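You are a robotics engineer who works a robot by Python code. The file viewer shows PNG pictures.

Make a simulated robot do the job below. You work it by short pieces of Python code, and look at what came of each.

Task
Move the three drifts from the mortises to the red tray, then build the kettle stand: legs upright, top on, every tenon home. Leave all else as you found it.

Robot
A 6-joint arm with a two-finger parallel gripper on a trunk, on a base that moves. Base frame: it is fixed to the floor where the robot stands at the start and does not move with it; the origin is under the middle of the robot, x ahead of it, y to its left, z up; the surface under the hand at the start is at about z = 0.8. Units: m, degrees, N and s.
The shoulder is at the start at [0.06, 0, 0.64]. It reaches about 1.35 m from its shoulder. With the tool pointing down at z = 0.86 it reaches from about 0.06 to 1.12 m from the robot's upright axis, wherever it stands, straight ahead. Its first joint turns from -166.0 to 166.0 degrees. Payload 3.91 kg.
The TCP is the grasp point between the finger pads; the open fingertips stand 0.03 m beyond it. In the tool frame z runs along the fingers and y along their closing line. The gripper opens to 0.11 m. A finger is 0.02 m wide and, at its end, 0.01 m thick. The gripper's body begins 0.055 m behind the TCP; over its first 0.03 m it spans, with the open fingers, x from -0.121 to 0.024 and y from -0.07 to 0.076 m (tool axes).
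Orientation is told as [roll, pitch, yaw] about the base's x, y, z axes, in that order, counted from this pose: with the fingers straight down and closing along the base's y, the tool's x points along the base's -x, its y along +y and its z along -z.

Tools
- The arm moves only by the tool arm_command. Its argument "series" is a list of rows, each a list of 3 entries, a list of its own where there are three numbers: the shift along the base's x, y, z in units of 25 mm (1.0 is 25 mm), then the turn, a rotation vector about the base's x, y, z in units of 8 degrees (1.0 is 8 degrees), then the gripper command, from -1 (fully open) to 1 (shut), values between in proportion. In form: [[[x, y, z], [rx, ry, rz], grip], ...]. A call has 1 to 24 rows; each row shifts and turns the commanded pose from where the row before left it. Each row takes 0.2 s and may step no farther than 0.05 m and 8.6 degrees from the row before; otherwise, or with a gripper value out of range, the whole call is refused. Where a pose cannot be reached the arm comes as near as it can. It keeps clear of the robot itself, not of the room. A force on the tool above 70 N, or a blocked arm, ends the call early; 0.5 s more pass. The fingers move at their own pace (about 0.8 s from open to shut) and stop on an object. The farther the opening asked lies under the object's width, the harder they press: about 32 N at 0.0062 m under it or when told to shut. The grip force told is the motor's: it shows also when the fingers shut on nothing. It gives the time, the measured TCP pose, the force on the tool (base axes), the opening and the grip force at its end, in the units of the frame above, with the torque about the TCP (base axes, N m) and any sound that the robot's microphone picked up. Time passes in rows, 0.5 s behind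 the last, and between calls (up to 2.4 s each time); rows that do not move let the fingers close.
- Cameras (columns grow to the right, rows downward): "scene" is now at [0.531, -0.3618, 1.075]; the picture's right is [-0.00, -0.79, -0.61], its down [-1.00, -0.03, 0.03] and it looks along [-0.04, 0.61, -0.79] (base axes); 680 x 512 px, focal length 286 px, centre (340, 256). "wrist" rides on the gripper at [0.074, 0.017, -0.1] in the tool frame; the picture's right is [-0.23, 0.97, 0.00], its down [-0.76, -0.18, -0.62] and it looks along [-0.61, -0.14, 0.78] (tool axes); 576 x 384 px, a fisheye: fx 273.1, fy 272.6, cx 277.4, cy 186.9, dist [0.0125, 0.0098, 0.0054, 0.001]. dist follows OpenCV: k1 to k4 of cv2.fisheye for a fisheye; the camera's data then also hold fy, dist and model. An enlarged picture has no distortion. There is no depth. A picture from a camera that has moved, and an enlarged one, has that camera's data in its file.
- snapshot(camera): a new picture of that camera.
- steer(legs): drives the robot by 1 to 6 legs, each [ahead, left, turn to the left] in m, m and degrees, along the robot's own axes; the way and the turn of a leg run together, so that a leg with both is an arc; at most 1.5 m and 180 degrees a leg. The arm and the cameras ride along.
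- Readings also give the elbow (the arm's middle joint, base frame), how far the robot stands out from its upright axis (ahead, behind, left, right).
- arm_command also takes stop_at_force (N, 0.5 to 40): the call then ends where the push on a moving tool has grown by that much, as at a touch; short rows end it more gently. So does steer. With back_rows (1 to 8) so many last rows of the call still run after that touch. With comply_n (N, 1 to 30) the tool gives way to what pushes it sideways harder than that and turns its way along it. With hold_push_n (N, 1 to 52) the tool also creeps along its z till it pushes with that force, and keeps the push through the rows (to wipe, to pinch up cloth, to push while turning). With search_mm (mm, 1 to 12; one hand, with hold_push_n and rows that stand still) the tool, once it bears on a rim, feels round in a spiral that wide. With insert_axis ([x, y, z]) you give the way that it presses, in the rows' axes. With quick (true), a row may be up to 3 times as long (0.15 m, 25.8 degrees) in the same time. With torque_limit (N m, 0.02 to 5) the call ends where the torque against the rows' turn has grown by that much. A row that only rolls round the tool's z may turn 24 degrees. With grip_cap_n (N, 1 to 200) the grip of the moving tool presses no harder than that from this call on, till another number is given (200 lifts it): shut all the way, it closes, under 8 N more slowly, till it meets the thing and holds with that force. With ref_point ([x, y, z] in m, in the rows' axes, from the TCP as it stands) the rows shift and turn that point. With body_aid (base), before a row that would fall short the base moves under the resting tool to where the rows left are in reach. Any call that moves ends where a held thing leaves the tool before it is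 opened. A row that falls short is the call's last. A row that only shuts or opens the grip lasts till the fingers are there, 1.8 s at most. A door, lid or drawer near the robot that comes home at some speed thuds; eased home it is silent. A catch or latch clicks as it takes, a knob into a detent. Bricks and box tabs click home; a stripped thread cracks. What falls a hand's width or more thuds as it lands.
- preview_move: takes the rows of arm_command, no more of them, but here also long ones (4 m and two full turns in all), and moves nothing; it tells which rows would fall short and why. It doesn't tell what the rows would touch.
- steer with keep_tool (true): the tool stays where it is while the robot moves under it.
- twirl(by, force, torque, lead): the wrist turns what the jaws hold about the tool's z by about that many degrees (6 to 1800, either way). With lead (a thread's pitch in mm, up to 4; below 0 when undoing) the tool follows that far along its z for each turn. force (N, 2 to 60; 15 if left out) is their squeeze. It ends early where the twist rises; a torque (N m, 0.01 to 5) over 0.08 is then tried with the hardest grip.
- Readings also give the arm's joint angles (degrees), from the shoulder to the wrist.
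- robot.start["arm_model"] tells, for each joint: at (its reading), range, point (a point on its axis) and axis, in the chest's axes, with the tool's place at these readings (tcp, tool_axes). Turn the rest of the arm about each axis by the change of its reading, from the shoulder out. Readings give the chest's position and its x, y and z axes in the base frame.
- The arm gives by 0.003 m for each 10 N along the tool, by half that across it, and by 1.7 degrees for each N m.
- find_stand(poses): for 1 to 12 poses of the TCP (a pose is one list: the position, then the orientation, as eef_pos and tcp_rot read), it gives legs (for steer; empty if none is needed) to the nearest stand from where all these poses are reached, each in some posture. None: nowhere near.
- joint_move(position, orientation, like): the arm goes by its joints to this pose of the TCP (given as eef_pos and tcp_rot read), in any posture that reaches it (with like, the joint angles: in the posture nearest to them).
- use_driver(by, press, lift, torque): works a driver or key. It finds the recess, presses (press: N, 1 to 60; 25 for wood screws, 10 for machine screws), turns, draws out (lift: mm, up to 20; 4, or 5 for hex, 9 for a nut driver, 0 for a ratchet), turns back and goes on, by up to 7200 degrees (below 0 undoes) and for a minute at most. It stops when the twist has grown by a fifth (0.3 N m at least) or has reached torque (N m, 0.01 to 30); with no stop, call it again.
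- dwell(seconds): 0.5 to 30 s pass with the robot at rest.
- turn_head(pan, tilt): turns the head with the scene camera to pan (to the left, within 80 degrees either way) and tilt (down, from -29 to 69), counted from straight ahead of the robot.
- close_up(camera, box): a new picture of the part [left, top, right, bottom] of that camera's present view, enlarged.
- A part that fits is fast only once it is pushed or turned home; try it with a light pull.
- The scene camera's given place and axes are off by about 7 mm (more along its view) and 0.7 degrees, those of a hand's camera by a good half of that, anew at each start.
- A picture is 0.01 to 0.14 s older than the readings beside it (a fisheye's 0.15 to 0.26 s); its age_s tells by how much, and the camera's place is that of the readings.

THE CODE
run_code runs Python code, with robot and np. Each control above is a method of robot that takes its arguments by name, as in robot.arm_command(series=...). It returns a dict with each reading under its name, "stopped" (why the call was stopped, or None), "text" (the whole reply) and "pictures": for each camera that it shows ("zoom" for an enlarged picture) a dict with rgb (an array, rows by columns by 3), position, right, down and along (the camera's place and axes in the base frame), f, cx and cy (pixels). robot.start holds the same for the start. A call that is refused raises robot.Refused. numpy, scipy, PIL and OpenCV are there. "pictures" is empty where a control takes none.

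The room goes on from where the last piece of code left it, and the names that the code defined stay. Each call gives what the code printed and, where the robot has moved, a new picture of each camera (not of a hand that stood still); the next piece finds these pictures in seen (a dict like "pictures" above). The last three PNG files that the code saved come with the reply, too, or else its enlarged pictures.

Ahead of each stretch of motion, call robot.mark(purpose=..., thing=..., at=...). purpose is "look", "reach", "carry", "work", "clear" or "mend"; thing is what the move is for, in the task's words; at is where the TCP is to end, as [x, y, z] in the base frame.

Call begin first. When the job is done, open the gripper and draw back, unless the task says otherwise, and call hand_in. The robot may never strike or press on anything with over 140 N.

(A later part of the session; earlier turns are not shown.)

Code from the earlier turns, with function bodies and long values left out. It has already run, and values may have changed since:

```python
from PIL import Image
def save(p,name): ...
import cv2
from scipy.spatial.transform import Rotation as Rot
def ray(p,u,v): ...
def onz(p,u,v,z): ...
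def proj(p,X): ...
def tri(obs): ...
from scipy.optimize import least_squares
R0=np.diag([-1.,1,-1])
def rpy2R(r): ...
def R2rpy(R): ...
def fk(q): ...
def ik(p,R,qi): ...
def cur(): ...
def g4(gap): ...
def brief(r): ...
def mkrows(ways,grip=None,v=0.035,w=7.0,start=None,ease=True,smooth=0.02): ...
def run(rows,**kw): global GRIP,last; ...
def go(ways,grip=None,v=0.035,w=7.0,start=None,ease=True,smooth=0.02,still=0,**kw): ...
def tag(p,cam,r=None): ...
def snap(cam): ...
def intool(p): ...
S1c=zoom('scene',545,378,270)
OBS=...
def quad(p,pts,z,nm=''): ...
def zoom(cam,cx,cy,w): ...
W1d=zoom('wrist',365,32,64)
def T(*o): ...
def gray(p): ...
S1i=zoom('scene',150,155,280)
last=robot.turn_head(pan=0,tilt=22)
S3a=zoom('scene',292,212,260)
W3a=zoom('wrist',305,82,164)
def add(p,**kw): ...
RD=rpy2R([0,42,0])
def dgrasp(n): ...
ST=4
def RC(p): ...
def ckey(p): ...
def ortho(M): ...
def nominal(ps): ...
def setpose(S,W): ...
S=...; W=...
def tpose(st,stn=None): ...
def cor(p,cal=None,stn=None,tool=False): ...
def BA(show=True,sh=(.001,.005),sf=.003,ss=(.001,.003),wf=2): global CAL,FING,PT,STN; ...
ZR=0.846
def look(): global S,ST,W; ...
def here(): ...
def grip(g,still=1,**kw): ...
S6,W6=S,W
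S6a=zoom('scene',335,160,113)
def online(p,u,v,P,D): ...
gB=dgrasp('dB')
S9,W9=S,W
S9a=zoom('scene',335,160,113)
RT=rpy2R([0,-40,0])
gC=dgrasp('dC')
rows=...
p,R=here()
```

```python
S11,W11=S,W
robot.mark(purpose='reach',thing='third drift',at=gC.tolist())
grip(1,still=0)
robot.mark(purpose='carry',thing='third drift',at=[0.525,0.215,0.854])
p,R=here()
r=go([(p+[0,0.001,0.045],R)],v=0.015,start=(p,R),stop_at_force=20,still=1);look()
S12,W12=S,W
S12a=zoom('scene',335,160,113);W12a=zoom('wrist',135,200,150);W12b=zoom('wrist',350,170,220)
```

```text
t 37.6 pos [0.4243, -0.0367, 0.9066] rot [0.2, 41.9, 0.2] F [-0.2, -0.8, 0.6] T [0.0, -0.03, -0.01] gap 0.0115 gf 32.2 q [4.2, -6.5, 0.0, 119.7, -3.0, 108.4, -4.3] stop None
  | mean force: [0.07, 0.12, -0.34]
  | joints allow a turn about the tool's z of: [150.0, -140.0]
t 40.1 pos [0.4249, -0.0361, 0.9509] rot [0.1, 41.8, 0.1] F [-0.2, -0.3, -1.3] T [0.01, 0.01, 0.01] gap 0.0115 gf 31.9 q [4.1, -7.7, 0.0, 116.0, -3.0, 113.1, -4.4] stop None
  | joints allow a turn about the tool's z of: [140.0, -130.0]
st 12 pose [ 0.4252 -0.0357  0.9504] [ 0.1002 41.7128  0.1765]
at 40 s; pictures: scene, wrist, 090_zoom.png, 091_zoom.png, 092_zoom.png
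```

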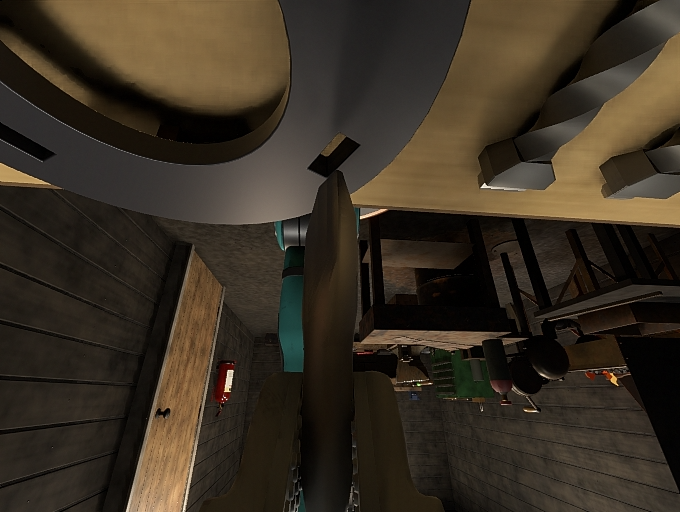

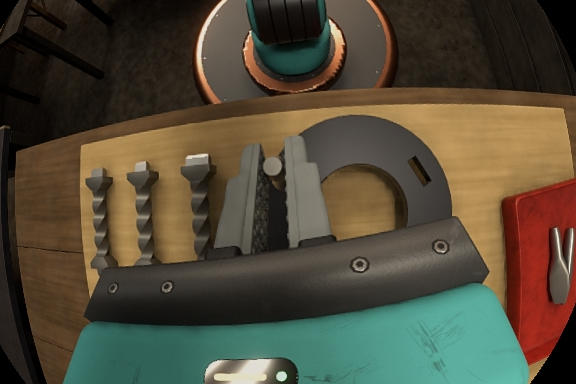

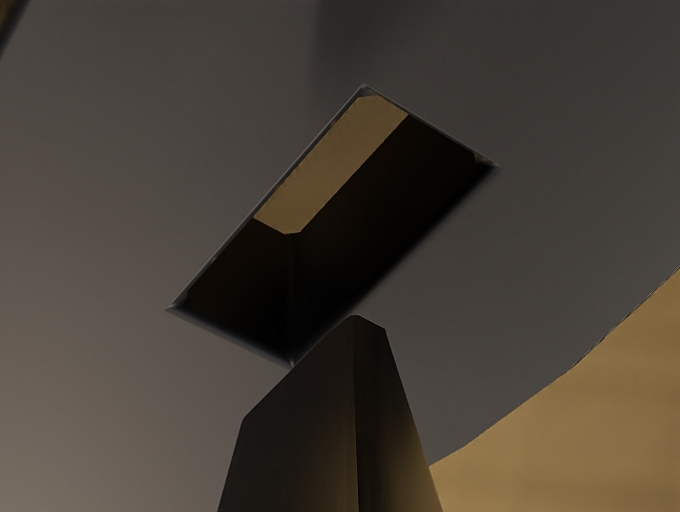

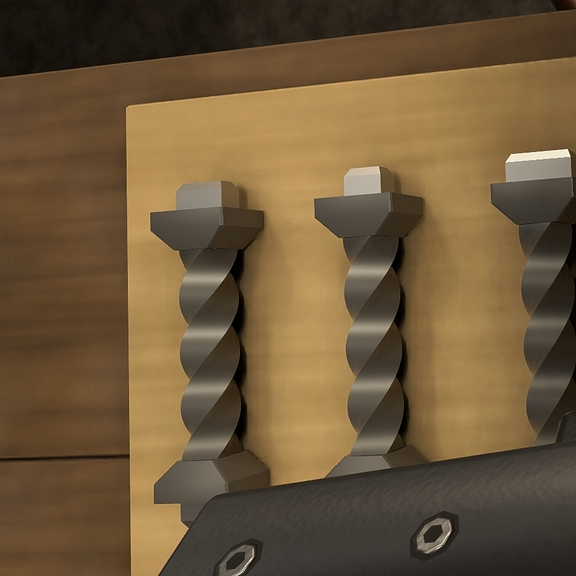

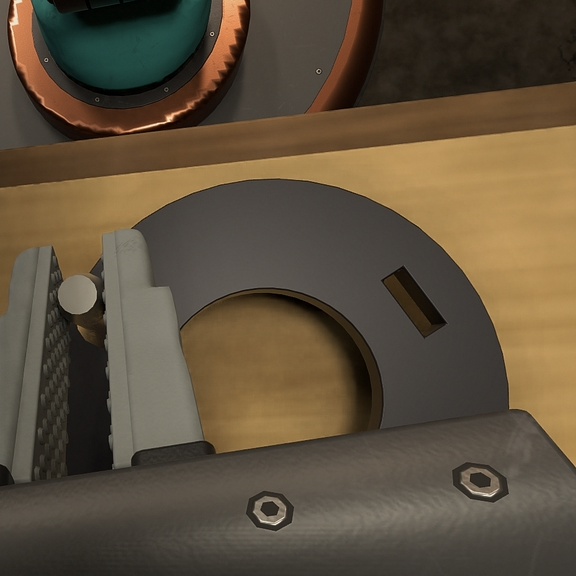

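```python
print([onz(cor(W12),u,v,.823) for u,v in [(553,229),(553,302),(567,229)]])
mA=quad(S6a,[(208,100),(498,122),(473,247),(205,230)],ZR,'A');print(mA)
mB=quad(S9a,[(146,92),(303,31),(479,337),(344,378)],ZR,'B');print(mB)
mC=quad(S12a,[(363,83),(500,166),(292,370),(164,309)],ZR,'C');print(mC)
mB2=quad(W12b,[(447,323),(424,338),(381,279),(403,265)],ZR,'B');print(mB2)
yb=min(onz(cor(W12),u,v,.823)[1] for u,v in [(553,229),(553,302)])
assert yb>0.24
RT=rpy2R([0,-38,0])
robot.mark(purpose='carry',thing='third drift',at=[0.525,0.217,0.854])
r=go([([0.50,0.15,0.955],[0,-12,0]),([0.525,0.217,0.905],RT),([0.525,0.217,0.862],RT)],start=here(),smooth=0.03)
r=run([[[0,0,-0.16],[0,0,0],1]]*4,stop_at_force=3);look()
```

```text
[array([0.5197, 0.2531, 0.823 ]), array([0.6105, 0.2515, 0.823 ]), array([0.526 , 0.2793, 0.823 ])]
A c [0.5173 0.0091 0.846 ] sides [np.float64(17.3), np.float64(10.2), np.float64(17.4), np.float64(10.3)]
[[ 0.5233  0.0171  0.846 ]
 [ 0.5215 -0.0001  0.846 ]
 [ 0.5114  0.0009  0.846 ]
 [ 0.513   0.0183  0.846 ]]
B c [0.4254 0.0753 0.846 ] sides [np.float64(10.2), np.float64(27.6), np.float64(10.4), np.float64(27.6)]
[[0.436  0.0856 0.846 ]
 [0.4401 0.0763 0.846 ]
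 [0.4149 0.065  0.846 ]
 [0.4107 0.0745 0.846 ]]
C c [ 0.4138 -0.0362  0.846 ] sides [np.float64(10.2), np.float64(22.3), np.float64(10.2), np.float64(22.4)]
[[ 0.4258 -0.0388  0.846 ]
 [ 0.4198 -0.047   0.846 ]
 [ 0.4018 -0.0337  0.846 ]
 [ 0.4078 -0.0255  0.846 ]]
B c [0.4254 0.0761 0.846 ] sides [np.float64(9.9), np.float64(27.1), np.float64(9.5), np.float64(26.8)]
[[0.4358 0.0859 0.846 ]
 [0.4399 0.0769 0.846 ]
 [0.4149 0.0663 0.846 ]
 [0.4112 0.0751 0.846 ]]
t 43.7 pos [0.5239, 0.2154, 0.8603] rot [-0.2, -37.9, 0.1] F [-0.3, 0.3, -1.1] T [-0.03, 0.03, 0.0] gap 0.0112 gf 32.1 q [-32.6, -15.3, 0.0, 131.4, -34.9, 35.7, 56.2] stop None
  | joints allow a turn about the tool's z of: [110.0, -230.0]
t 45.1 pos [0.5262, 0.2156, 0.8519] rot [-0.3, -37.9, 0.2] F [-0.5, 0.2, -0.6] T [-0.02, -0.02, -0.03] gap 0.0112 gf 32.3 q [-32.8, -14.7, 0.0, 132.1, -36.1, 34.8, 57.7] stop stopped in row 4: the force on the tool changed by as much as was asked; the commanded pose now lies on the row's line, as far along as the tool got
  | joints allow a turn about the tool's z of: [110.0, -230.0]
  | stopped in row 4: the force on the tool changed by as much as was asked; the commanded pose now lies on the row's line, as far along as the tool got
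st 13 pose [0.5251 0.217  0.8515] [ -0.3036 -37.9748   0.1587]
at 45 s; pictures: scene, wrist
```

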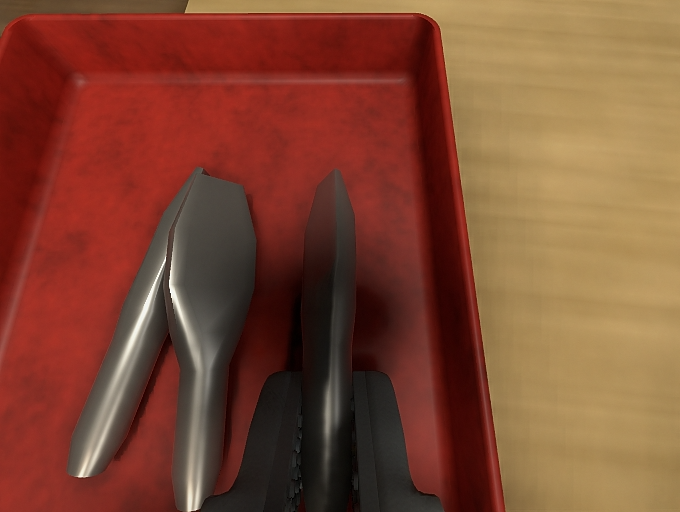

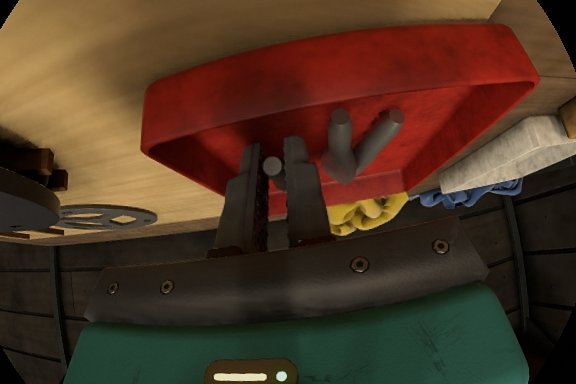

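```python
from scipy.spatial import ConvexHull
from scipy.ndimage import map_coordinates
def rect(hx,hy,z): return np.array([[hx,hy,z],[-hx,hy,z],[-hx,-hy,z],[hx,-hy,z]])
def loop(Q): return [(Q[i],Q[(i+1)%len(Q)]) for i in range(len(Q))]
def sample(E,step=0.0015):
    P=[];D=[]
    for a,b in E:
        L=np.linalg.norm(b-a);n=max(1,int(L/step))
        for i in range(n): P.append(a+(b-a)*(i+.5)/n);D.append((b-a)/L)
    return np.array(P),np.array(D)
def circ(r,z,n=48): a=np.arange(n)*2*np.pi/n;return np.stack([r*np.cos(a),r*np.sin(a),np.full(n,z)],1)
def legmodel(w,hc=.016,tc=.010,sh=.055,t1=(.063,.063),t2=(.066,.066),ht=.004):
    # frame: z along the leg, y along the tenon's width
    E=[];H=[]
    for k,sg in enumerate((-1,1)):
        A=rect(tc,hc,sg*sh);B=rect(tc,hc,sg*(sh-.007));C=rect(.0075,.0075,sg*.040)
        D=rect(ht,w/2,sg*sh);F=rect(ht,w/2,sg*t1[k]);G=rect(ht-.0015,w/2-.0015,sg*t2[k])
        E+=loop(A)+loop(D)+loop(F)+loop(G)+list(zip(D,F))+list(zip(F,G))+list(zip(rect(tc-.0003,hc-.0003,sg*sh),rect(tc-.0003,hc-.0003,sg*(sh-.007))))
        H+=[ConvexHull(np.r_[A,B,C]).equations,ConvexHull(np.r_[D,F,G]).equations]
    H.append(ConvexHull(np.r_[circ(.0105,-.04,12),circ(.0105,.04,12)]).equations)
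    return dict(E=E,H=H,S=sample(E))
def hidden(o,P,H,eps=.0005):
    out=np.zeros(len(P),bool)
    for eq in H:
        n=eq[:,:3];a=(n@o+eq[:,3]+eps)[None];b=(P-o)@n.T
        with np.errstate(divide='ignore',invalid='ignore'): t=-a/b
        t0=np.where(b<0,t,0).max(1).clip(0);t1=np.where(b>0,t,1).min(1).clip(max=1)
        out|=t0<t1
    return out
def box(x0,x1,y0,y1,z0,z1): return ConvexHull([[x,y,z] for x in (x0,x1) for y in (y0,y1) for z in (z0,z1)]).equations
def handH(gap):
    H=[box(-.026,.026,-.075,.075,-.12,-.05)]
    for sg in (-1,1): H+=[box(-.0115,.0115,sg*(gap/2-.001),sg*(gap/2+.013),-.06,.0315),box(-.0125,.0125,sg*(gap/2),sg*(gap/2+.017),-.06,.012)]
    return H
def matches(p,q,M,pos,R,k,occ):
    P,D=M['S'];X=pos+P@R.T
    vis=~hidden(R.T@(q['position']-pos),P,M['H'])
    tp,tR=tpose(p['st']);vis&=~hidden(tR.T@(q['position']-tp),(X-tp)@tR,handH(p.get('gap',.04)),0)
    for M2,p2,R2 in occ: vis&=~hidden(R2.T@(q['position']-p2),(X-p2)@R2,M2['H'],-.0007)
    U=proj(q,X);U2=proj(q,X+1e-4*D@R.T);t=U2-U;t/=np.linalg.norm(t,axis=1)[:,None]+1e-12;n=np.stack([-t[:,1],t[:,0]],1)
    h,w=p['rgb'].shape[:2]
    vis&=((X-q['position'])@q['along']>.01)&(U[:,0]>4)&(U[:,0]<w-5)&(U[:,1]>4)&(U[:,1]<h-5)
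    if 'blur' not in p: p['blur']=np.sqrt(cv2.GaussianBlur(np.asarray(p['rgb']).astype(np.float32),(0,0),0.9)+8)
    I=np.where(vis)[0]
    if len(I)==0: return I,U[I],n[I]
    sv=np.arange(-k-1,k+1.01,.5)
    prof=0
    for off in (-2,0,2):
        G=U[I,None]+n[I,None]*sv[None,:,None]+off*t[I,None]
        prof=prof+np.stack([map_coordinates(p['blur'][...,c],[G[...,1],G[...,0]],order=1,mode='nearest') for c in range(3)],-1)/3
    g=np.linalg.norm(prof[:,2:]-prof[:,:-2],axis=2);sv=sv[1:-1]
    pk=np.zeros_like(g);pk[:,1:-1]=g[:,1:-1]*((g[:,1:-1]>=g[:,2:])&(g[:,1:-1]>=g[:,:-2]))
    j=(np.minimum(pk,1.0)*np.exp(-(sv/k)**2)).argmax(1);ok=pk[np.arange(len(I)),j]>.2
    return I[ok],(U[I]+n[I]*sv[j][:,None])[ok],n[I][ok]
def fit(pics,M,pos,R,ks=(14,8,5,3,3),prior=(.005,.005,.005,.1,.1,.1),occ=(),draw=None,quiet=False):
    x=np.zeros(6);qs=[cor(p) for p in pics];pos=np.array(pos,float)
    po=lambda x:(pos+x[:3],Rot.from_rotvec(x[3:]).as_matrix()@R)
    for k in ks:
        ms=[matches(p,q,M,*po(x),k,occ) for p,q in zip(pics,qs)]
        def f(x):
            a,b=po(x);return np.concatenate([((proj(q,a+M['S'][0][I]@b.T)-U)*n).sum(1) for q,(I,U,n) in zip(qs,ms) if len(I)]+[x/np.array(prior)])
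        r=least_squares(f,x,x_scale=1e-3,loss='cauchy',f_scale=max(1,k/4));x=r.x
    a,b=po(x)
    if not quiet: print('fit',a,Rot.from_matrix(b).as_euler('xyz',degrees=True).round(2),'n',[len(m[0]) for m in ms],'med',np.median(np.abs(r.fun[:-6])).round(2),'d',(x[:3]*1000).round(1),np.degrees(x[3:]).round(1))
    if draw:
        ims=[]
        for p,q,(I,U,n) in zip(pics,qs,ms):
            im=(255*(np.asarray(p['rgb'])/255.)**.7).astype(np.uint8).copy()
            if len(I):
                for u in proj(q,a+M['S'][0][I]@b.T): cv2.circle(im,(int(round(u[0])),int(round(u[1]))),1,(0,255,0),-1)
            ims.append(np.pad(im,((0,576-im.shape[0]),(0,0),(0,0))))
        Image.fromarray(np.concatenate(ims,1)).save(draw)
    return a,b
def Rz(a): return Rot.from_euler('z',a,degrees=True).as_matrix()
def Ry(a): return Rot.from_euler('y',a,degrees=True).as_matrix()
LW={1:.025,2:.015,3:.020};LM={k:legmodel(w) for k,w in LW.items()}
for p in (S3a,W3a,S1i): p['gap']=.06
for p in (W12a,W12b,W12,S12,S9,W9,S6,W6): p['gap']=.012
LP={}
for k,c in ((1,(.4365,-.1328)),(2,(.4285,-.2028)),(3,(.4208,-.2725))):
    LP[k]=fit([S3a,W3a],LM[k],np.r_[c,.8235],Rz(-6.3)@Ry(-90),ks=(6,4,3,2,2),draw='leg%d.png'%k if k==2 else None)
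print(T((W12a,218,188),(W3a,93,113)),T((W12a,176,192),(W3a,39,119)),T((W12a,218,181),(W3a,89,100)))
for k in (1,2,3):
    pos,R=LP[k];print(k,[(R.T@(PT['l%d%s'%(k,n)]-pos)*1000).round(1) for n in ('f+','f-','c+','c-')])
# tenon corners in the leg frame, both ends
def onplane(p,u,v,pos,R,ax,val):
    o,d=ray(cor(p),u,v);o=R.T@(o-pos);d=R.T@d;return o+d*(val-o[ax])/d[ax]
for k,L in ((1,[(434,58),(509,47),(428,440),(491,434)]),(2,[(242,86),(285,80),(266,456),(302,452.5)]),(3,[(39,119),(94,112),(94,473),(141,468)])):
    print(k,[(onplane(W3a,u,v,*LP[k],0,.004)*1000).round(1) for u,v in L])
```

```text
fit [ 0.4362 -0.1327  0.8236] [-27.9  -89.54  21.86] n [226, 146] med 0.5 d [-0.3  0.1  0.1] [-0.2  0.4  0.3]
fit [ 0.4285 -0.2024  0.8235] [ 67.62 -88.97 -73.87] n [228, 157] med 0.52 d [ 0.   0.4 -0. ] [1.  0.3 0.1]
fit [ 0.4208 -0.2725  0.8235] [ 40.53 -89.48 -46.94] n [229, 135] med 0.51 d [0. 0. 0.] [ 0.4  0.4 -0.1]
(array([ 0.3593, -0.2556,  0.831 ]), 0.94) (array([ 0.3568, -0.2751,  0.8301]), 0.6) (array([ 0.3558, -0.2561,  0.8302]), 0.34)
1 [array([  4.9,  12. , -63.5]), array([  4.8, -13. , -63.4]), array([ 8.6, 15.9, 55.7]), array([  9.4, -15.3,  55.6])]
2 [array([  4.6,   7.4, -63.3]), array([  4.9,  -7.8, -63.3]), array([ 9.3, 15.1, 55.4]), array([  9.9, -15.7,  55.5])]
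3 [array([  4.4,  10.2, -63.1]), array([  4.7, -10. , -63.4]), array([ 9.5, 15.2, 55.4]), array([  9.5, -15.6,  55.5])]
1 [array([  4. , -12.3,  64. ]), array([ 4. , 12.4, 63.9]), array([  4. , -12.4, -63.6]), array([  4. ,  12.5, -63.8])]
2 [array([ 4. , -7.6, 64.2]), array([ 4. ,  7.3, 64. ]), array([  4. ,  -7.9, -63.5]), array([  4. ,   6.9, -63.6])]
3 [array([  4. , -10.1,  63.3]), array([ 4. ,  9.9, 63. ]), array([  4. , -10.4, -63.4]), array([  4. ,   9.9, -63.2])]
at 45 s; pictures: leg2.png
```

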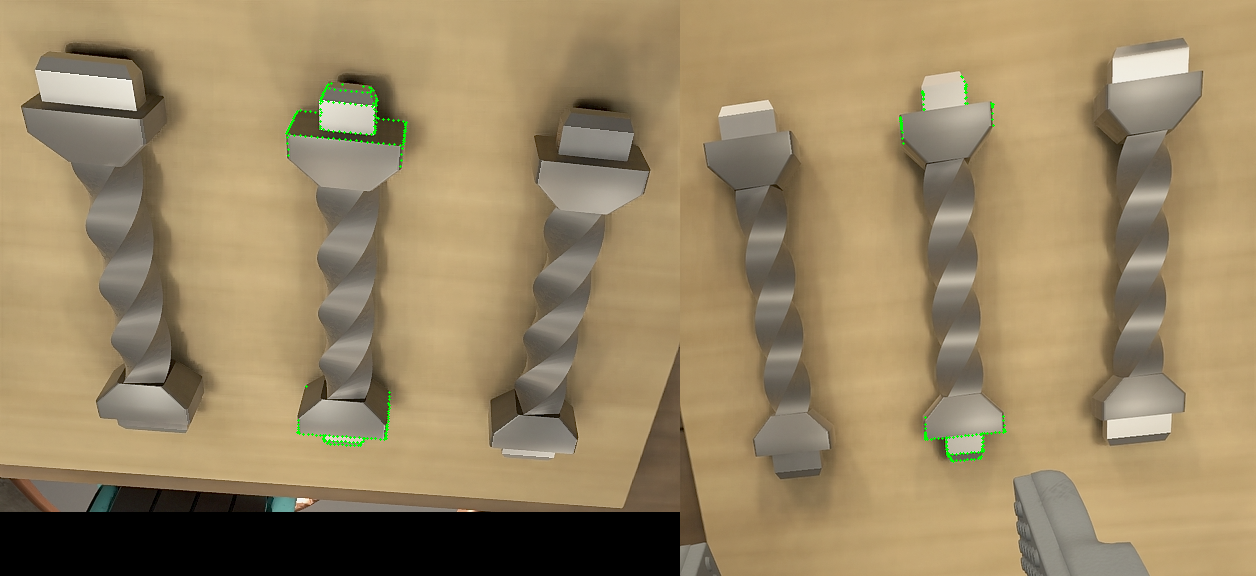

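```python
LM={k:legmodel(w,t1=(.0635,.0635),t2=(.0665,.0665),sh=.0552) for k,w in LW.items()}
ZB=0.8135
RC0=np.array([.4522,.0162,ZR]);TH0=-6.2
MW={2:0,1:120,3:-120}
def mort(k): a=np.radians(TH0+MW[k]);return RC0+.065*np.array([np.cos(a),np.sin(a),0]),TH0+MW[k]
def lgrasp(k,a,u=.009,cl=.0015):
    pos,RL=LP[k];yaw=np.degrees(np.arctan2(-RL[1,2],-RL[0,2]));ax=-Rz(yaw)[:,0]
    R=Rz(yaw)@Ry(-a)@R0;h=.010-cl;ta=np.tan(np.radians(a))
    corner=pos+ax*(u-(h*ta-h/ta)/2)-[0,0,h]
    return corner-R@[.01,0,.03],R
for k,a in ((2,50),(2,49),(1,45),(1,40),(3,45),(3,40)):
    p,R=lgrasp(k,a);q,e=ik(p,R,np.array([40,-20,140,40,40,-70]));print(k,a,p,q.round(0),round(e,2))
    pl,Rl=R.T@(LP[k][0]-p),R.T@LP[k][1]
    m,th=mort(k);Rt=Rz(th)@Rl.T
    for dz in (0,.02,.035):
        pt=m+[0,0,.055+dz]-Rt@pl;q,e=ik(pt,Rt,np.array([0,0,110,0,80,-th*.7]));print('   ',pt,q.round(0),round(e,2))
def ringmodel(ro=.085,ri=.04):
    E=[];E2=loop(circ(ro,0,64))+loop(circ(ri,0,64))
    for k in MW: E+=loop((rect(.0050,LW[k]/2+.0010,0)+[.065,0,0])@Rz(MW[k]).T)
    a,b=sample(E,.001),sample(E2,.004)
    return dict(H=[],S=(np.r_[a[0],b[0]],np.r_[a[1],b[1]]))
print([np.linalg.norm(onz(cor(W12b),u,v,ZR)-RC0) for u,v in [(275,179),(509,400),(440,241),(135,228),(265,288),(383,400)]])
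print([np.linalg.norm(onz(cor(S6),u,v,ZR)-RC0) for u,v in [(154,185),(491,190),(330,95),(251,222),(401,225)]])
```

```text
2 50 [ 0.4046 -0.1998  0.8419] [ 44. -29. 146.  58.  34. -79.] 0.0
    [0.535  0.0075 0.9252] [  0.   3. 107.   3. 109.   5.] 0.0
    [0.535  0.0075 0.9452] [  0.   2. 106.   3. 111.   5.] 0.0
    [0.535  0.0075 0.9602] [  0.   2. 105.   3. 113.   5.] 0.0
2 49 [ 0.4048 -0.1998  0.8422] [ 44. -29. 146.  56.  34. -77.] 0.0
    [0.5353 0.0075 0.925 ] [  0.   3. 107.   3. 110.   5.] 0.0
    [0.5353 0.0075 0.945 ] [  0.   3. 106.   3. 112.   5.] 0.0
    [0.5353 0.0075 0.96  ] [  0.   2. 104.   3. 114.   5.] 0.0
1 45 [ 0.4132 -0.1303  0.8434] [ 29. -33. 146.  35.  28. -48.] 0.0
    [0.4181 0.0937 0.9243] [-37. -19. 130. -43.  85. -67.] 0.0
    [0.4181 0.0937 0.9443] [-37. -20. 128. -43.  86. -68.] 0.0
    [0.4181 0.0937 0.9593] [-37. -20. 126. -43.  88. -69.] 0.0
1 40 [ 0.4142 -0.1304  0.8445] [ 28. -32. 144.  26.  32. -40.] 0.0
    [0.4177 0.0947 0.9233] [-39. -19. 130. -47.  87. -64.] 0.0
    [0.4177 0.0947 0.9433] [-39. -19. 129. -47.  88. -66.] 0.0
    [0.4177 0.0947 0.9583] [-39. -20. 127. -47.  90. -67.] 0.0
3 45 [ 0.3978 -0.2699  0.8433] [ 53. -23. 141.  52.  40. -81.] 0.0
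    [ 0.4023 -0.0522  0.9243] [ 33. -27. 134.  46.  76.  79.] 0.0
    [ 0.4023 -0.0522  0.9443] [ 33. -27. 132.  46.  78.  81.] 0.0
    [ 0.4023 -0.0522  0.9593] [ 33. -28. 131.  46.  79.  82.] 0.0
3 40 [ 0.3989 -0.27    0.8444] [ 51. -22. 139.  43.  41. -72.] 0.0
    [ 0.4016 -0.0531  0.9233] [ 36. -27. 136.  51.  78.  75.] 0.0
    [ 0.4016 -0.0531  0.9433] [ 36. -27. 134.  51.  79.  77.] 0.0
    [ 0.4016 -0.0531  0.9583] [ 36. -27. 132.  51.  80.  79.] 0.0
[np.float64(0.08612607442954846), np.float64(0.08619473602996408), np.float64(0.08749019669651534), np.float64(0.08526034148973387), np.float64(0.04267333726665542), np.float64(0.04262908468376772)]
[np.float64(0.08594383828802908), np.float64(0.08626558314962522), np.float64(0.08595186657092053), np.float64(0.041949881516425425), np.float64(0.04259473076369812)]
at 45 s; pictures: none, as the robot has not moved
```

```python
RM=ringmodel(.086,.0425)
def look():
    global ST,S,W
    ST+=1;S=snap('scene');W=snap('wrist');p,R=setpose(S,W);print('st',ST,'pose',p,R2rpy(R));return S,W
def tag(p,cam,r=None):
    r=r or last
    p['cam']=cam;p['tp']=np.array(r['eef_pos']);p['tR']=rpy2R(r['tcp_rot']);p['head']=r['head pan, tilt'];p['gap']=r['finger_gap'];return p
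def zoomon(cam,X,margin=1.25):
    U=proj(cor(S if cam=='scene' else W),X);Wd,Hd=(680,512) if cam=='scene' else (576,384)
    U=np.clip(U,0,[Wd,Hd]);c=(U.min(0)+U.max(0))/2;e=(U.max(0)-U.min(0))*margin
    w=min(max(e[0],e[1]*680/512,113),679) if cam=='scene' else min(max(e.max(),64),383)
    return zoom(cam,c[0],c[1],w)
def mp(M,pose): return pose[0]+M['S'][0]@pose[1].T
robot.mark(purpose='clear',thing='third drift',at=[0.52,0.215,0.92])
grip(g4(0.025),still=0)
gp,gR=lgrasp(2,50)
robot.mark(purpose='reach',thing='leg with the narrow tenons',at=gp.tolist())
rows=mkrows([([0.52,0.217,0.925],[0,-36,0]),([0.47,-0.06,0.925],[0,-38,-3]),([0.41,-0.19,0.91],gR),(gp+[0,0,.03],gR)],start=here(),grip=g4(0.046),smooth=.025)
for q in rows[:3]: q[2]=g4(0.025)
print(robot.preview_move(series=rows)['text'])
r=run(rows+[[[0,0,0],[0,0,0],g4(0.046)]]*2);look()
a=zoomon('scene',mp(LM[2],LP[2]));b=zoomon('wrist',mp(LM[2],LP[2]))
L2=fit([a,b],LM[2],*LP[2],draw='f.png')
```

```text
t 45.6 pos [0.5263, 0.2168, 0.8518] rot [-0.3, -37.9, 0.2] F [0.0, -0.6, -0.3] T [-0.03, -0.02, 0.06] gap 0.0253 gf 0.0 q [-32.9, -14.7, 0.0, 132.0, -35.9, 35.0, 57.6] stop None
  | mean force: [-0.2, -0.08, -0.27]
  | joints allow a turn about the tool's z of: [110.0, -230.0]
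every row is in reach
t 49.8 pos [0.4048, -0.1988, 0.8755] rot [0.0, -49.7, -5.9] F [0.8, -0.9, -0.4] T [-0.02, -0.02, 0.03] gap 0.0463 gf 0.1 q [44.3, -30.4, 0.0, 142.9, 52.1, 36.9, -72.9] stop None
  | mean force: [-0.24, -0.04, 0.06]
  | joints allow a turn about the tool's z of: [240.0, -100.0]
st 14 pose [ 0.4042 -0.199   0.8754] [  0.0223 -49.7369  -5.9592]
fit [ 0.4276 -0.2024  0.8236] [-25.25 -89.76  18.88] n [46, 182] med 0.52 d [-1.  -0.   0.1] [-1.1 -0.1 -0.1]
at 50 s; pictures: scene, wrist, f.png
```

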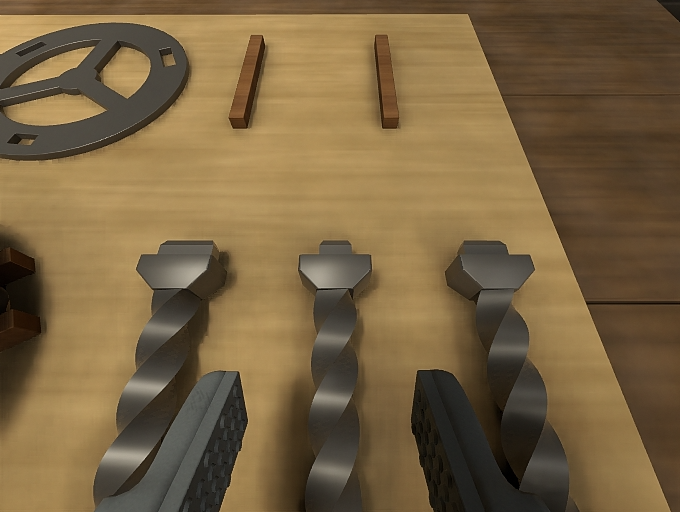

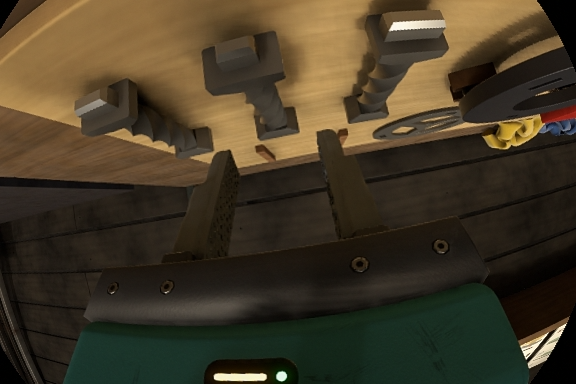

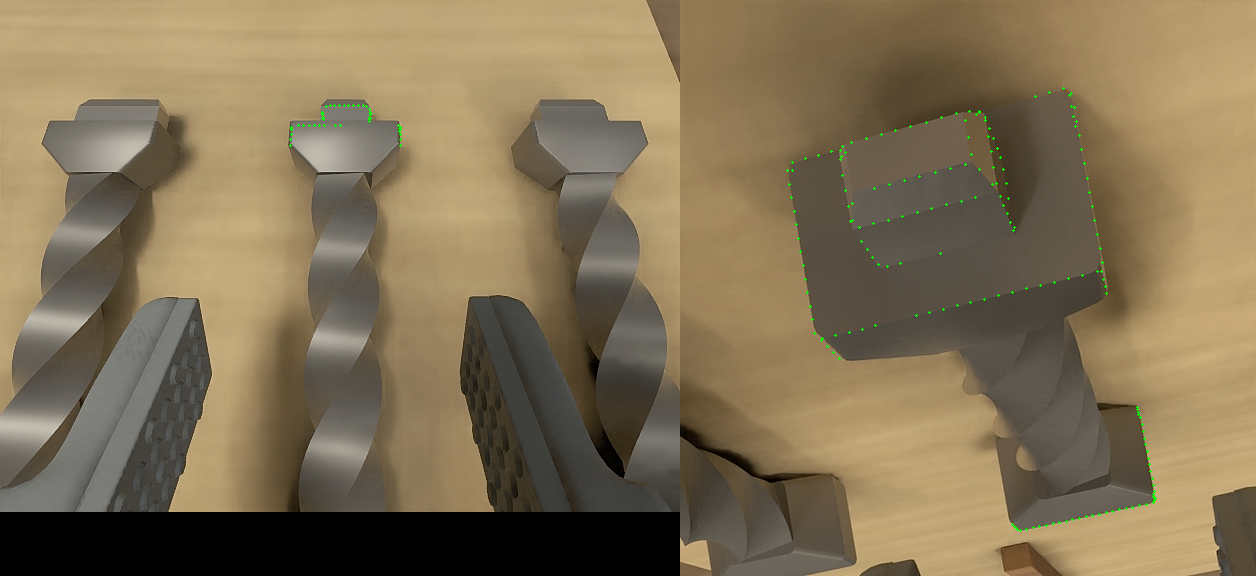

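```python
S14,W14=S,W;W14a=b
S14a=zoom('scene',335,270,410);W14b=zoom('wrist',400,65,130);W14c=zoom('wrist',140,115,150)
print(proj(cor(S14a),[PT[n] for n in ('l1f+','l1f-','l2f+','l2f-','l3f+','l3f-')]))
print(proj(cor(W14a),[PT[n] for n in ('l2c+','l2c-')]),proj(cor(W14b),[PT[n] for n in ('l1c+','l1c-')]),proj(cor(W14c),[PT[n] for n in ('l3c+','l3c-')]))
```

```text
[[ 52.8405 215.8888]
 [140.1185 215.4806]
 [315.0518 216.3592]
 [368.4984 216.0998]
 [552.2628 216.7641]
 [623.4601 215.6753]]
[[413.4065 271.5718]
 [138.9236 339.2496]] [[436.2041 250.155 ]
 [164.614  325.2769]] [[315.6264 341.9225]
 [148.5228 381.4856]]
at 50 s; pictures: 107_zoom.png, 108_zoom.png, 109_zoom.png
```

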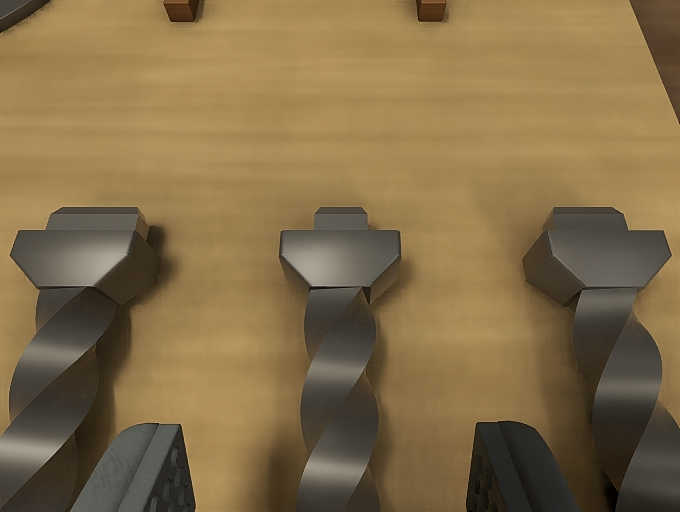

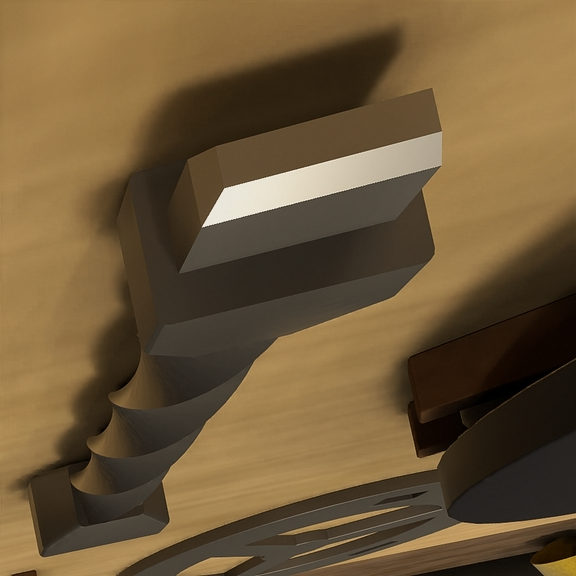

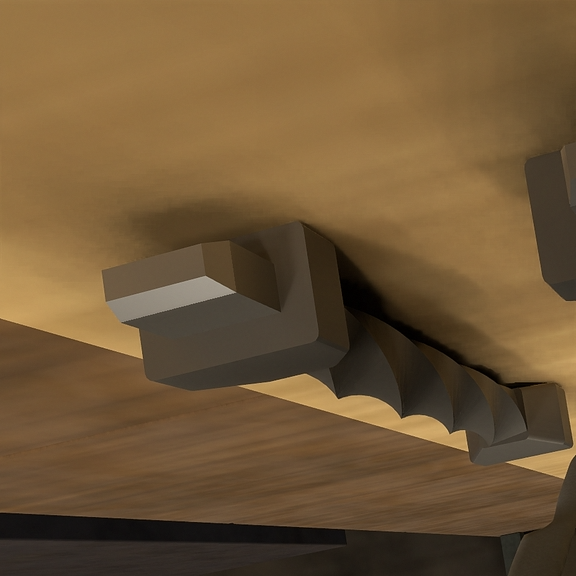

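```python
add(S14a,**{'l1f+':(50,214),'l1f-':(138,214),'l2f+':(314,213.5),'l2f-':(367,213.5),'l3f+':(552,213.5),'l3f-':(623,213.5)})
add(W14a,**{'l2c+':(417,271),'l2c-':(142,340)});add(W14b,**{'l1c+':(434,254),'l1c-':(165,324),'l1n-':(203,227),'l1n+':(442,166)});add(W14c,**{'l3c+':(316,341),'l3c-':(149,380),'l3n+':(236,292),'l3n-':(121,322)})
add(W3a,**{'l1n-':(434,58),'l1n+':(509,47),'l3n-':(39,119),'l3n+':(94,112)})
add(W12a,**{'l3c+':(220,208),'l3c-':(151,213),'l2c+':(388,193),'l2c-':(315,199),'l1c-':(491,184)})
add(W1d,**{'l1n-':(202,125),'l1n+':(357,103)})
OBS['l1c+']=[o for o in OBS['l1c+'] if o[0] is not S1c]
BA('ldm')
for k in (1,2,3):
    f=(PT['l%df+'%k]+PT['l%df-'%k])/2;c=(PT['l%dc+'%k]+PT['l%dc-'%k])/2;d=f-c;yaw=np.degrees(np.arctan2(d[1],d[0]));print(k,yaw,np.hypot(*d[:2]),d[2])
    LP[k]=(np.r_[(c+Rz(yaw)[:,0]*.0552)[:2],.8235],Rz(yaw)@Ry(-90))
print([(onplane(W14b,u,v,*LP[1],2,.0667)*1000).round(1) for u,v in [(215,146),(433,88),(442,131),(225,188)]])
print([(onplane(W14b,u,v,*LP[1],2,.0637)*1000).round(1) for u,v in [(189,160),(203,227),(442,166)]])
print([(onplane(W14b,u,v,*LP[1],2,.0552)*1000).round(1) for u,v in [(179,272),(395,221),(165,324),(434,254),(136,171)]])
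print([(onplane(S14a,u,v,*LP[2],0,.010)*1000).round(1) for u,v in [(281,230),(398,230),(398,258),(281,258)]])
print([(onplane(S14a,u,v,*LP[2],0,.0075)*1000).round(1) for u,v in [(309,287),(368,287)]])
```

```text
rms 0.6451631410355194
{'wrist': array([-0.0001, -0.0026, -0.003 ,  0.0071,  0.0038,  0.0015]), 'scene4': array([ 0.0037,  0.0032,  0.0016, -0.0053,  0.0019,  0.0055]), 'scene-2': array([ 0.003 ,  0.004 ,  0.0012, -0.0004,  0.0006,  0.0062]), 'scene0': array([ 0.0033,  0.0037,  0.0016, -0.0022,  0.0001,  0.0066]), 'f': array([0.002 , 0.0005])}
{0: array([ 0.0002, -0.0002,  0.0002,  0.0018,  0.0014,  0.0001]), 1: array([-0.0001,  0.0001, -0.0002,  0.0013,  0.0008, -0.    ]), 3: array([-0.0006,  0.0003,  0.0002, -0.0019, -0.0008,  0.0026]), 4: array([ 0.0001,  0.0003, -0.0003,  0.0011,  0.0026, -0.0015]), 12: array([ 0.0004,  0.0008, -0.0005,  0.001 , -0.0006, -0.0002]), 14: array([-0.0002, -0.0003,  0.    ,  0.0009,  0.0033, -0.0006]), 101: array([ 0.0005, -0.0001, -0.0005, -0.0005, -0.0006,  0.0007]), 104: array([-0.0004, -0.0009,  0.0011, -0.0033, -0.0045, -0.0007])}
finger [0.0096 0.0309 0.0298]
[('s', 1, 0.5), ('s', 0, 0.4), ('w', 101, 0.5), ('w', 0, 1.3), ('w', 104, 0.6), ('s', 0, 0.2), ('s', 1, 0.6), ('w', 101, 0.8), ('w', 0, 0.8), ('s', 4, 0.6), ('s', 0, 0.3), ('s', 3, 0.8), ('s', 0, 0.7), ('s', 1, 0.9), ('w', 101, 0.6), ('s', 3, 0.8), ('w', 3, 0.6), ('w', 104, 0.9), ('s', 14, 0.4), ('s', 3, 0.8), ('s', 0, 0.7), ('s', 0, 0.9), ('w', 14, 0.3), ('w', 12, 0.7), ('w', 14, 0.7), ('s', 0, 0.6), ('w', 14, 0.4), ('w', 101, 0.3)]
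[-0.5 -0.   0.3 -0.1 -0.6 -0.2 -0.1  0.1 -0.1 -0.1  0.4 -0.1 -0.7  0.4]
outl []
dA [0.5173 0.0094 0.9062] [0.0006 0.0006 0.0007]
dB [0.4261 0.0763 0.9063] [0.0007 0.0008 0.0008]
dC [ 0.4138 -0.036   0.9063] [0.0006 0.0005 0.0007]
l1f+ [ 0.5004 -0.1275  0.8282] [0.0005 0.0005 0.0007]
l1f- [ 0.4978 -0.1523  0.8282] [0.0005 0.0004 0.0007]
l2f+ [ 0.4922 -0.202   0.828 ] [0.0005 0.0005 0.0007]
l2f- [ 0.4906 -0.2172  0.8281] [0.0005 0.0005 0.0007]
l3f+ [ 0.4847 -0.2694  0.8278] [0.0005 0.0005 0.0007]
l3f- [ 0.4827 -0.2895  0.828 ] [0.0006 0.0006 0.0007]
l1c+ [ 0.3826 -0.1115  0.8332] [0.0006 0.0005 0.0008]
l1c- [ 0.3794 -0.1422  0.8336] [0.0006 0.0005 0.0008]
l2c+ [ 0.3752 -0.1816  0.8337] [0.0006 0.0005 0.0007]
l2c- [ 0.3718 -0.2122  0.8338] [0.0006 0.0005 0.0008]
l3c+ [ 0.3675 -0.2514  0.8337] [0.0006 0.0005 0.0008]
l3c- [ 0.3639 -0.2819  0.8335] [0.0006 0.0006 0.0008]
mA++ [0.5226 0.0171 0.8461] [0.0006 0.0006 0.0008]
mA+- [0.5211 0.0006 0.8461] [0.0006 0.0006 0.0008]
mBi- [0.4156 0.0669 0.8459] [0.0007 0.0008 0.0008]
mBi+ [0.4398 0.0775 0.846 ] [0.0007 0.0008 0.0008]
mBo+ [0.4356 0.0862 0.8456] [0.0009 0.0008 0.0009]
mCi- [ 0.4076 -0.0261  0.8456] [0.0009 0.0007 0.0009]
mCi+ [ 0.4252 -0.0385  0.8459] [0.0006 0.0006 0.0008]
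mCo+ [ 0.4195 -0.0459  0.8458] [0.0006 0.0006 0.0008]
l1n- [ 0.3712 -0.1385  0.8281] [0.0006 0.0005 0.0008]
l1n+ [ 0.3741 -0.1137  0.8281] [0.0006 0.0005 0.0008]
l3n+ [ 0.359  -0.2562  0.8273] [0.0007 0.0006 0.0008]
l3n- [ 0.3565 -0.276   0.8275] [0.0007 0.0006 0.0008]
1 -6.288923977951907 0.1188667714718459 -0.005242042396857216
2 -6.164321825878111 0.11857350539610381 -0.0056965970441604785
3 -6.180243452732469 0.11870622114752633 -0.005653333559307749
[array([ -2. , -11.2,  66.7]), array([-1.9, 10.7, 66.7]), array([ 2.9, 10.7, 66.7]), array([  2.8, -11.1,  66.7])]
[array([ -3.4, -12.7,  63.7]), array([  4.6, -12.7,  63.7]), array([ 4.7, 12.1, 63.7])]
[array([  4.2, -12.7,  55.2]), array([ 4.6, 12.2, 55.2]), array([ 10.2, -15.5,  55.2]), array([ 9.6, 15.4, 55.2]), array([ -9.8, -15.2,  55.2])]
[array([ 10. ,  15.8, -55.4]), array([ 10. , -15.4, -55.3]), array([ 10. , -15. , -47.1]), array([ 10. ,  15.3, -47.2])]
[array([  7.5,   8. , -40.1]), array([  7.5,  -7.2, -40.1])]
at 50 s; pictures: none, as the robot has not moved
```

```python
def octo(hx,hy,z,b=.0006): return np.array([[hx,hy-b,z],[hx-b,hy,z],[-hx+b,hy,z],[-hx,hy-b,z],[-hx,-hy+b,z],[-hx+b,-hy,z],[hx-b,-hy,z],[hx,-hy+b,z]])
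def legmodel(w,hc=.016,tc=.010,sh=.055,t1=.0636,t2=.0666,ht=.004):
    E=[];H=[]
    for sg in (-1,1):
        A=octo(tc,hc,sg*sh);B=octo(tc,hc,sg*.047);C=octo(.0075,.0075,sg*.040,.0003)
        D=rect(ht,w/2,sg*sh);F=rect(ht,w/2,sg*t1);G=rect(ht-.0016,w/2-.0016,sg*t2)
        E+=loop(A)[1::2]+loop(B)[1::2]+loop(D)+loop(F)+loop(G)+list(zip(D,F))+list(zip(F,G))
        m=lambda Q:(Q[0::2]+Q[1::2])/2
        E+=list(zip(m(A),m(B)))+list(zip(m(B),m(C)))
        H+=[ConvexHull(np.r_[A,B,C]).equations,ConvexHull(np.r_[D,F,G]).equations]
    H.append(ConvexHull(np.r_[circ(.0105,-.04,12),circ(.0105,.04,12)]).equations)
    return dict(E=E,H=H,S=sample(E))
LM={k:legmodel(w) for k,w in LW.items()}
for k in LP: LP[k][0][2]=.8238
gp,gR=lgrasp(2,50);print(gp)
robot.mark(purpose='reach',thing='leg with the narrow tenons',at=gp.tolist())
r=go([(gp,gR)],v=0.012,start=tpose(14),stop_at_force=6,still=1);look()
a=zoomon('scene',mp(LM[2],LP[2]));b=zoomon('wrist',mp(LM[2],LP[2]))
L2=fit([a,b],LM[2],*LP[2],draw='f.png')
p,R=here();print('corner in leg frame',L2[1].T@(p+R@[.01,0,.03]-L2[0]))
```

```text
[ 0.4045 -0.2002  0.8422]
t 51.8 pos [0.4037, -0.2013, 0.8412] rot [0.0, -50.2, -6.0] F [0.1, 0.3, 2.1] T [-0.04, -0.06, -0.02] gap 0.0463 gf 0.0 q [44.5, -28.9, 0.0, 145.9, 58.3, 34.3, -80.2] stop None
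  | joints allow a turn about the tool's z of: [250.0, -90.0]
st 15 pose [ 0.4039 -0.2008  0.8416] [  0.0108 -50.2574  -5.9986]
fit [ 0.4287 -0.2032  0.8239] [ 172.12  -89.73 -178.46] n [106, 247] med 0.83 d [ 0.3 -0.4  0.1] [ 0.  -0.3 -0.2]
corner in leg frame [-0.0091 -0.0002  0.0083]
at 52 s; pictures: scene, wrist, f.png
```

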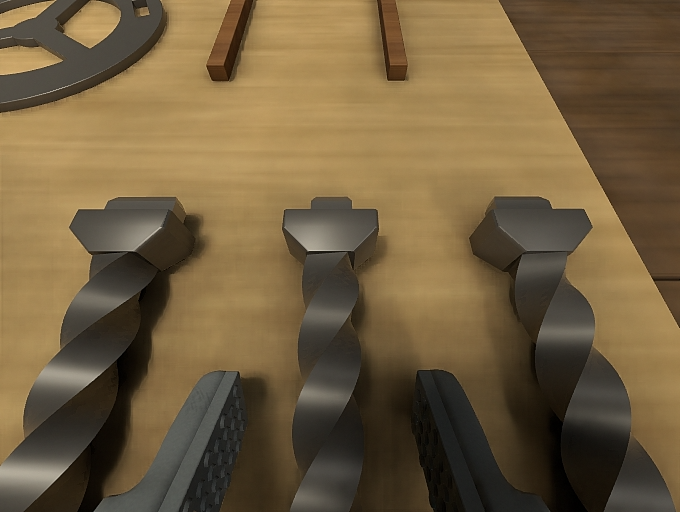

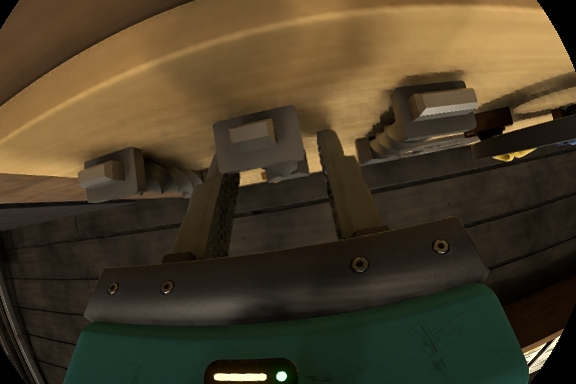

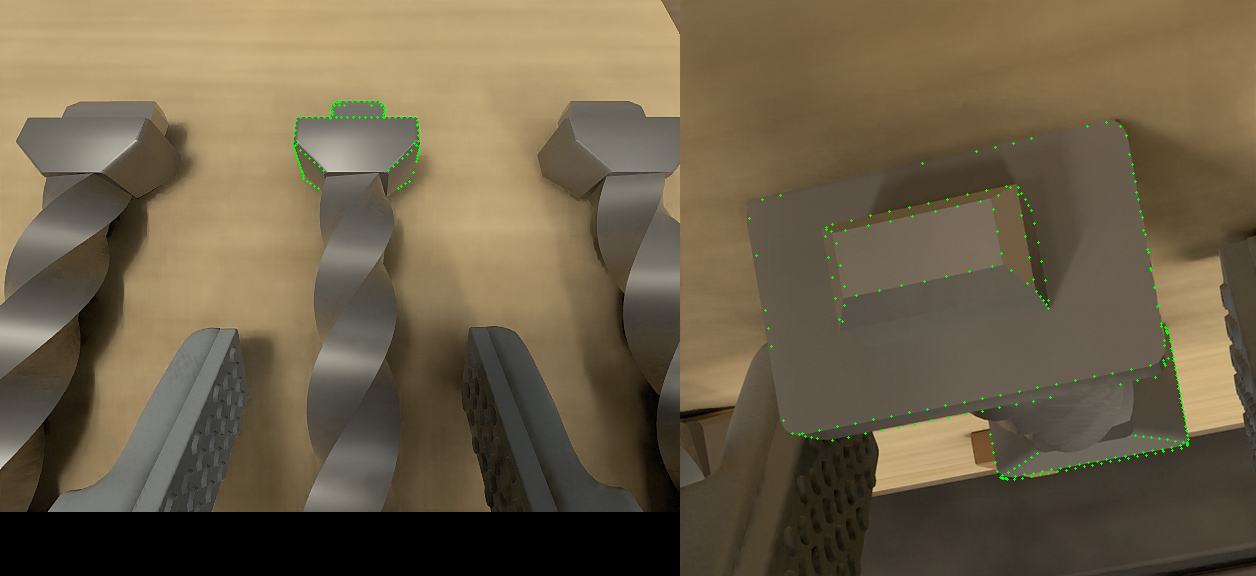

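```python
def rel(pose):
    p,R=here();return R.T@(pose[0]-p),R.T@pose[1]
def absp(rp):
    p,R=here();return p+R@rp[0],R@rp[1]
def inhand(M,rp,draw='f.png',ks=(25,14,8,5,3,3),**kw):
    global a,b
    P=absp(rp);a=zoomon('scene',mp(M,P));b=zoomon('wrist',mp(M,P),1.4)
    P=fit([S,W],M,*P,ks=(12,8,5,3),quiet=True)
    P=fit([a,b],M,*P,draw=draw,ks=ks[1:],**kw);n=rel(P)
    print('in hand',n[0],'change mm',(1000*rp[1].T@(n[0]-rp[0])).round(1),'deg',np.degrees(Rot.from_matrix(rp[1].T@n[1]).as_rotvec()).round(1));return n
H2=rel(L2)
grip(1,still=0)
robot.mark(purpose='carry',thing='leg with the narrow tenons',at=[0.535,0.0075,0.925])
p,R=here()
r=go([(p+[0.003,0,0.04],R)],v=0.02,start=(p,R),still=2);look()
H2=inhand(LM[2],H2)
```

```text
t 52.6 pos [0.4032, -0.1991, 0.8411] rot [-0.2, -50.3, -6.0] F [-0.6, 1.8, 3.1] T [-0.03, -0.03, 0.02] gap 0.0163 gf 31.9 q [44.4, -29.0, 0.0, 146.0, 58.3, 34.1, -80.1] stop None
  | mean force: [-0.54, 0.99, 2.96]
  | joints allow a turn about the tool's z of: [250.0, -90.0]
t 54.1 pos [0.4075, -0.2001, 0.8813] rot [0.1, -50.3, -6.0] F [0.0, -0.5, -2.4] T [0.02, 0.07, -0.02] gap 0.0163 gf 31.9 q [44.0, -30.5, 0.0, 142.4, 52.5, 36.7, -72.7] stop None
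  | mean force: [0.17, 0.11, -2.83]
  | joints allow a turn about the tool's z of: [240.0, -100.0]
st 16 pose [ 0.407 -0.2    0.881] [  0.0705 -50.3761  -6.0754]
fit [ 0.4315 -0.2025  0.864 ] [ 106.61  -89.82 -112.65] n [110, 208] med 0.53 d [-0.8  0.2  0.5] [ 0.3 -0.1 -0.1]
in hand [-0.0027  0.0001  0.0297] change mm [ 0.8 -0.   0.4] deg [ 0.3  0.3 -0.1]
at 54 s; pictures: scene, wrist, f.png
```

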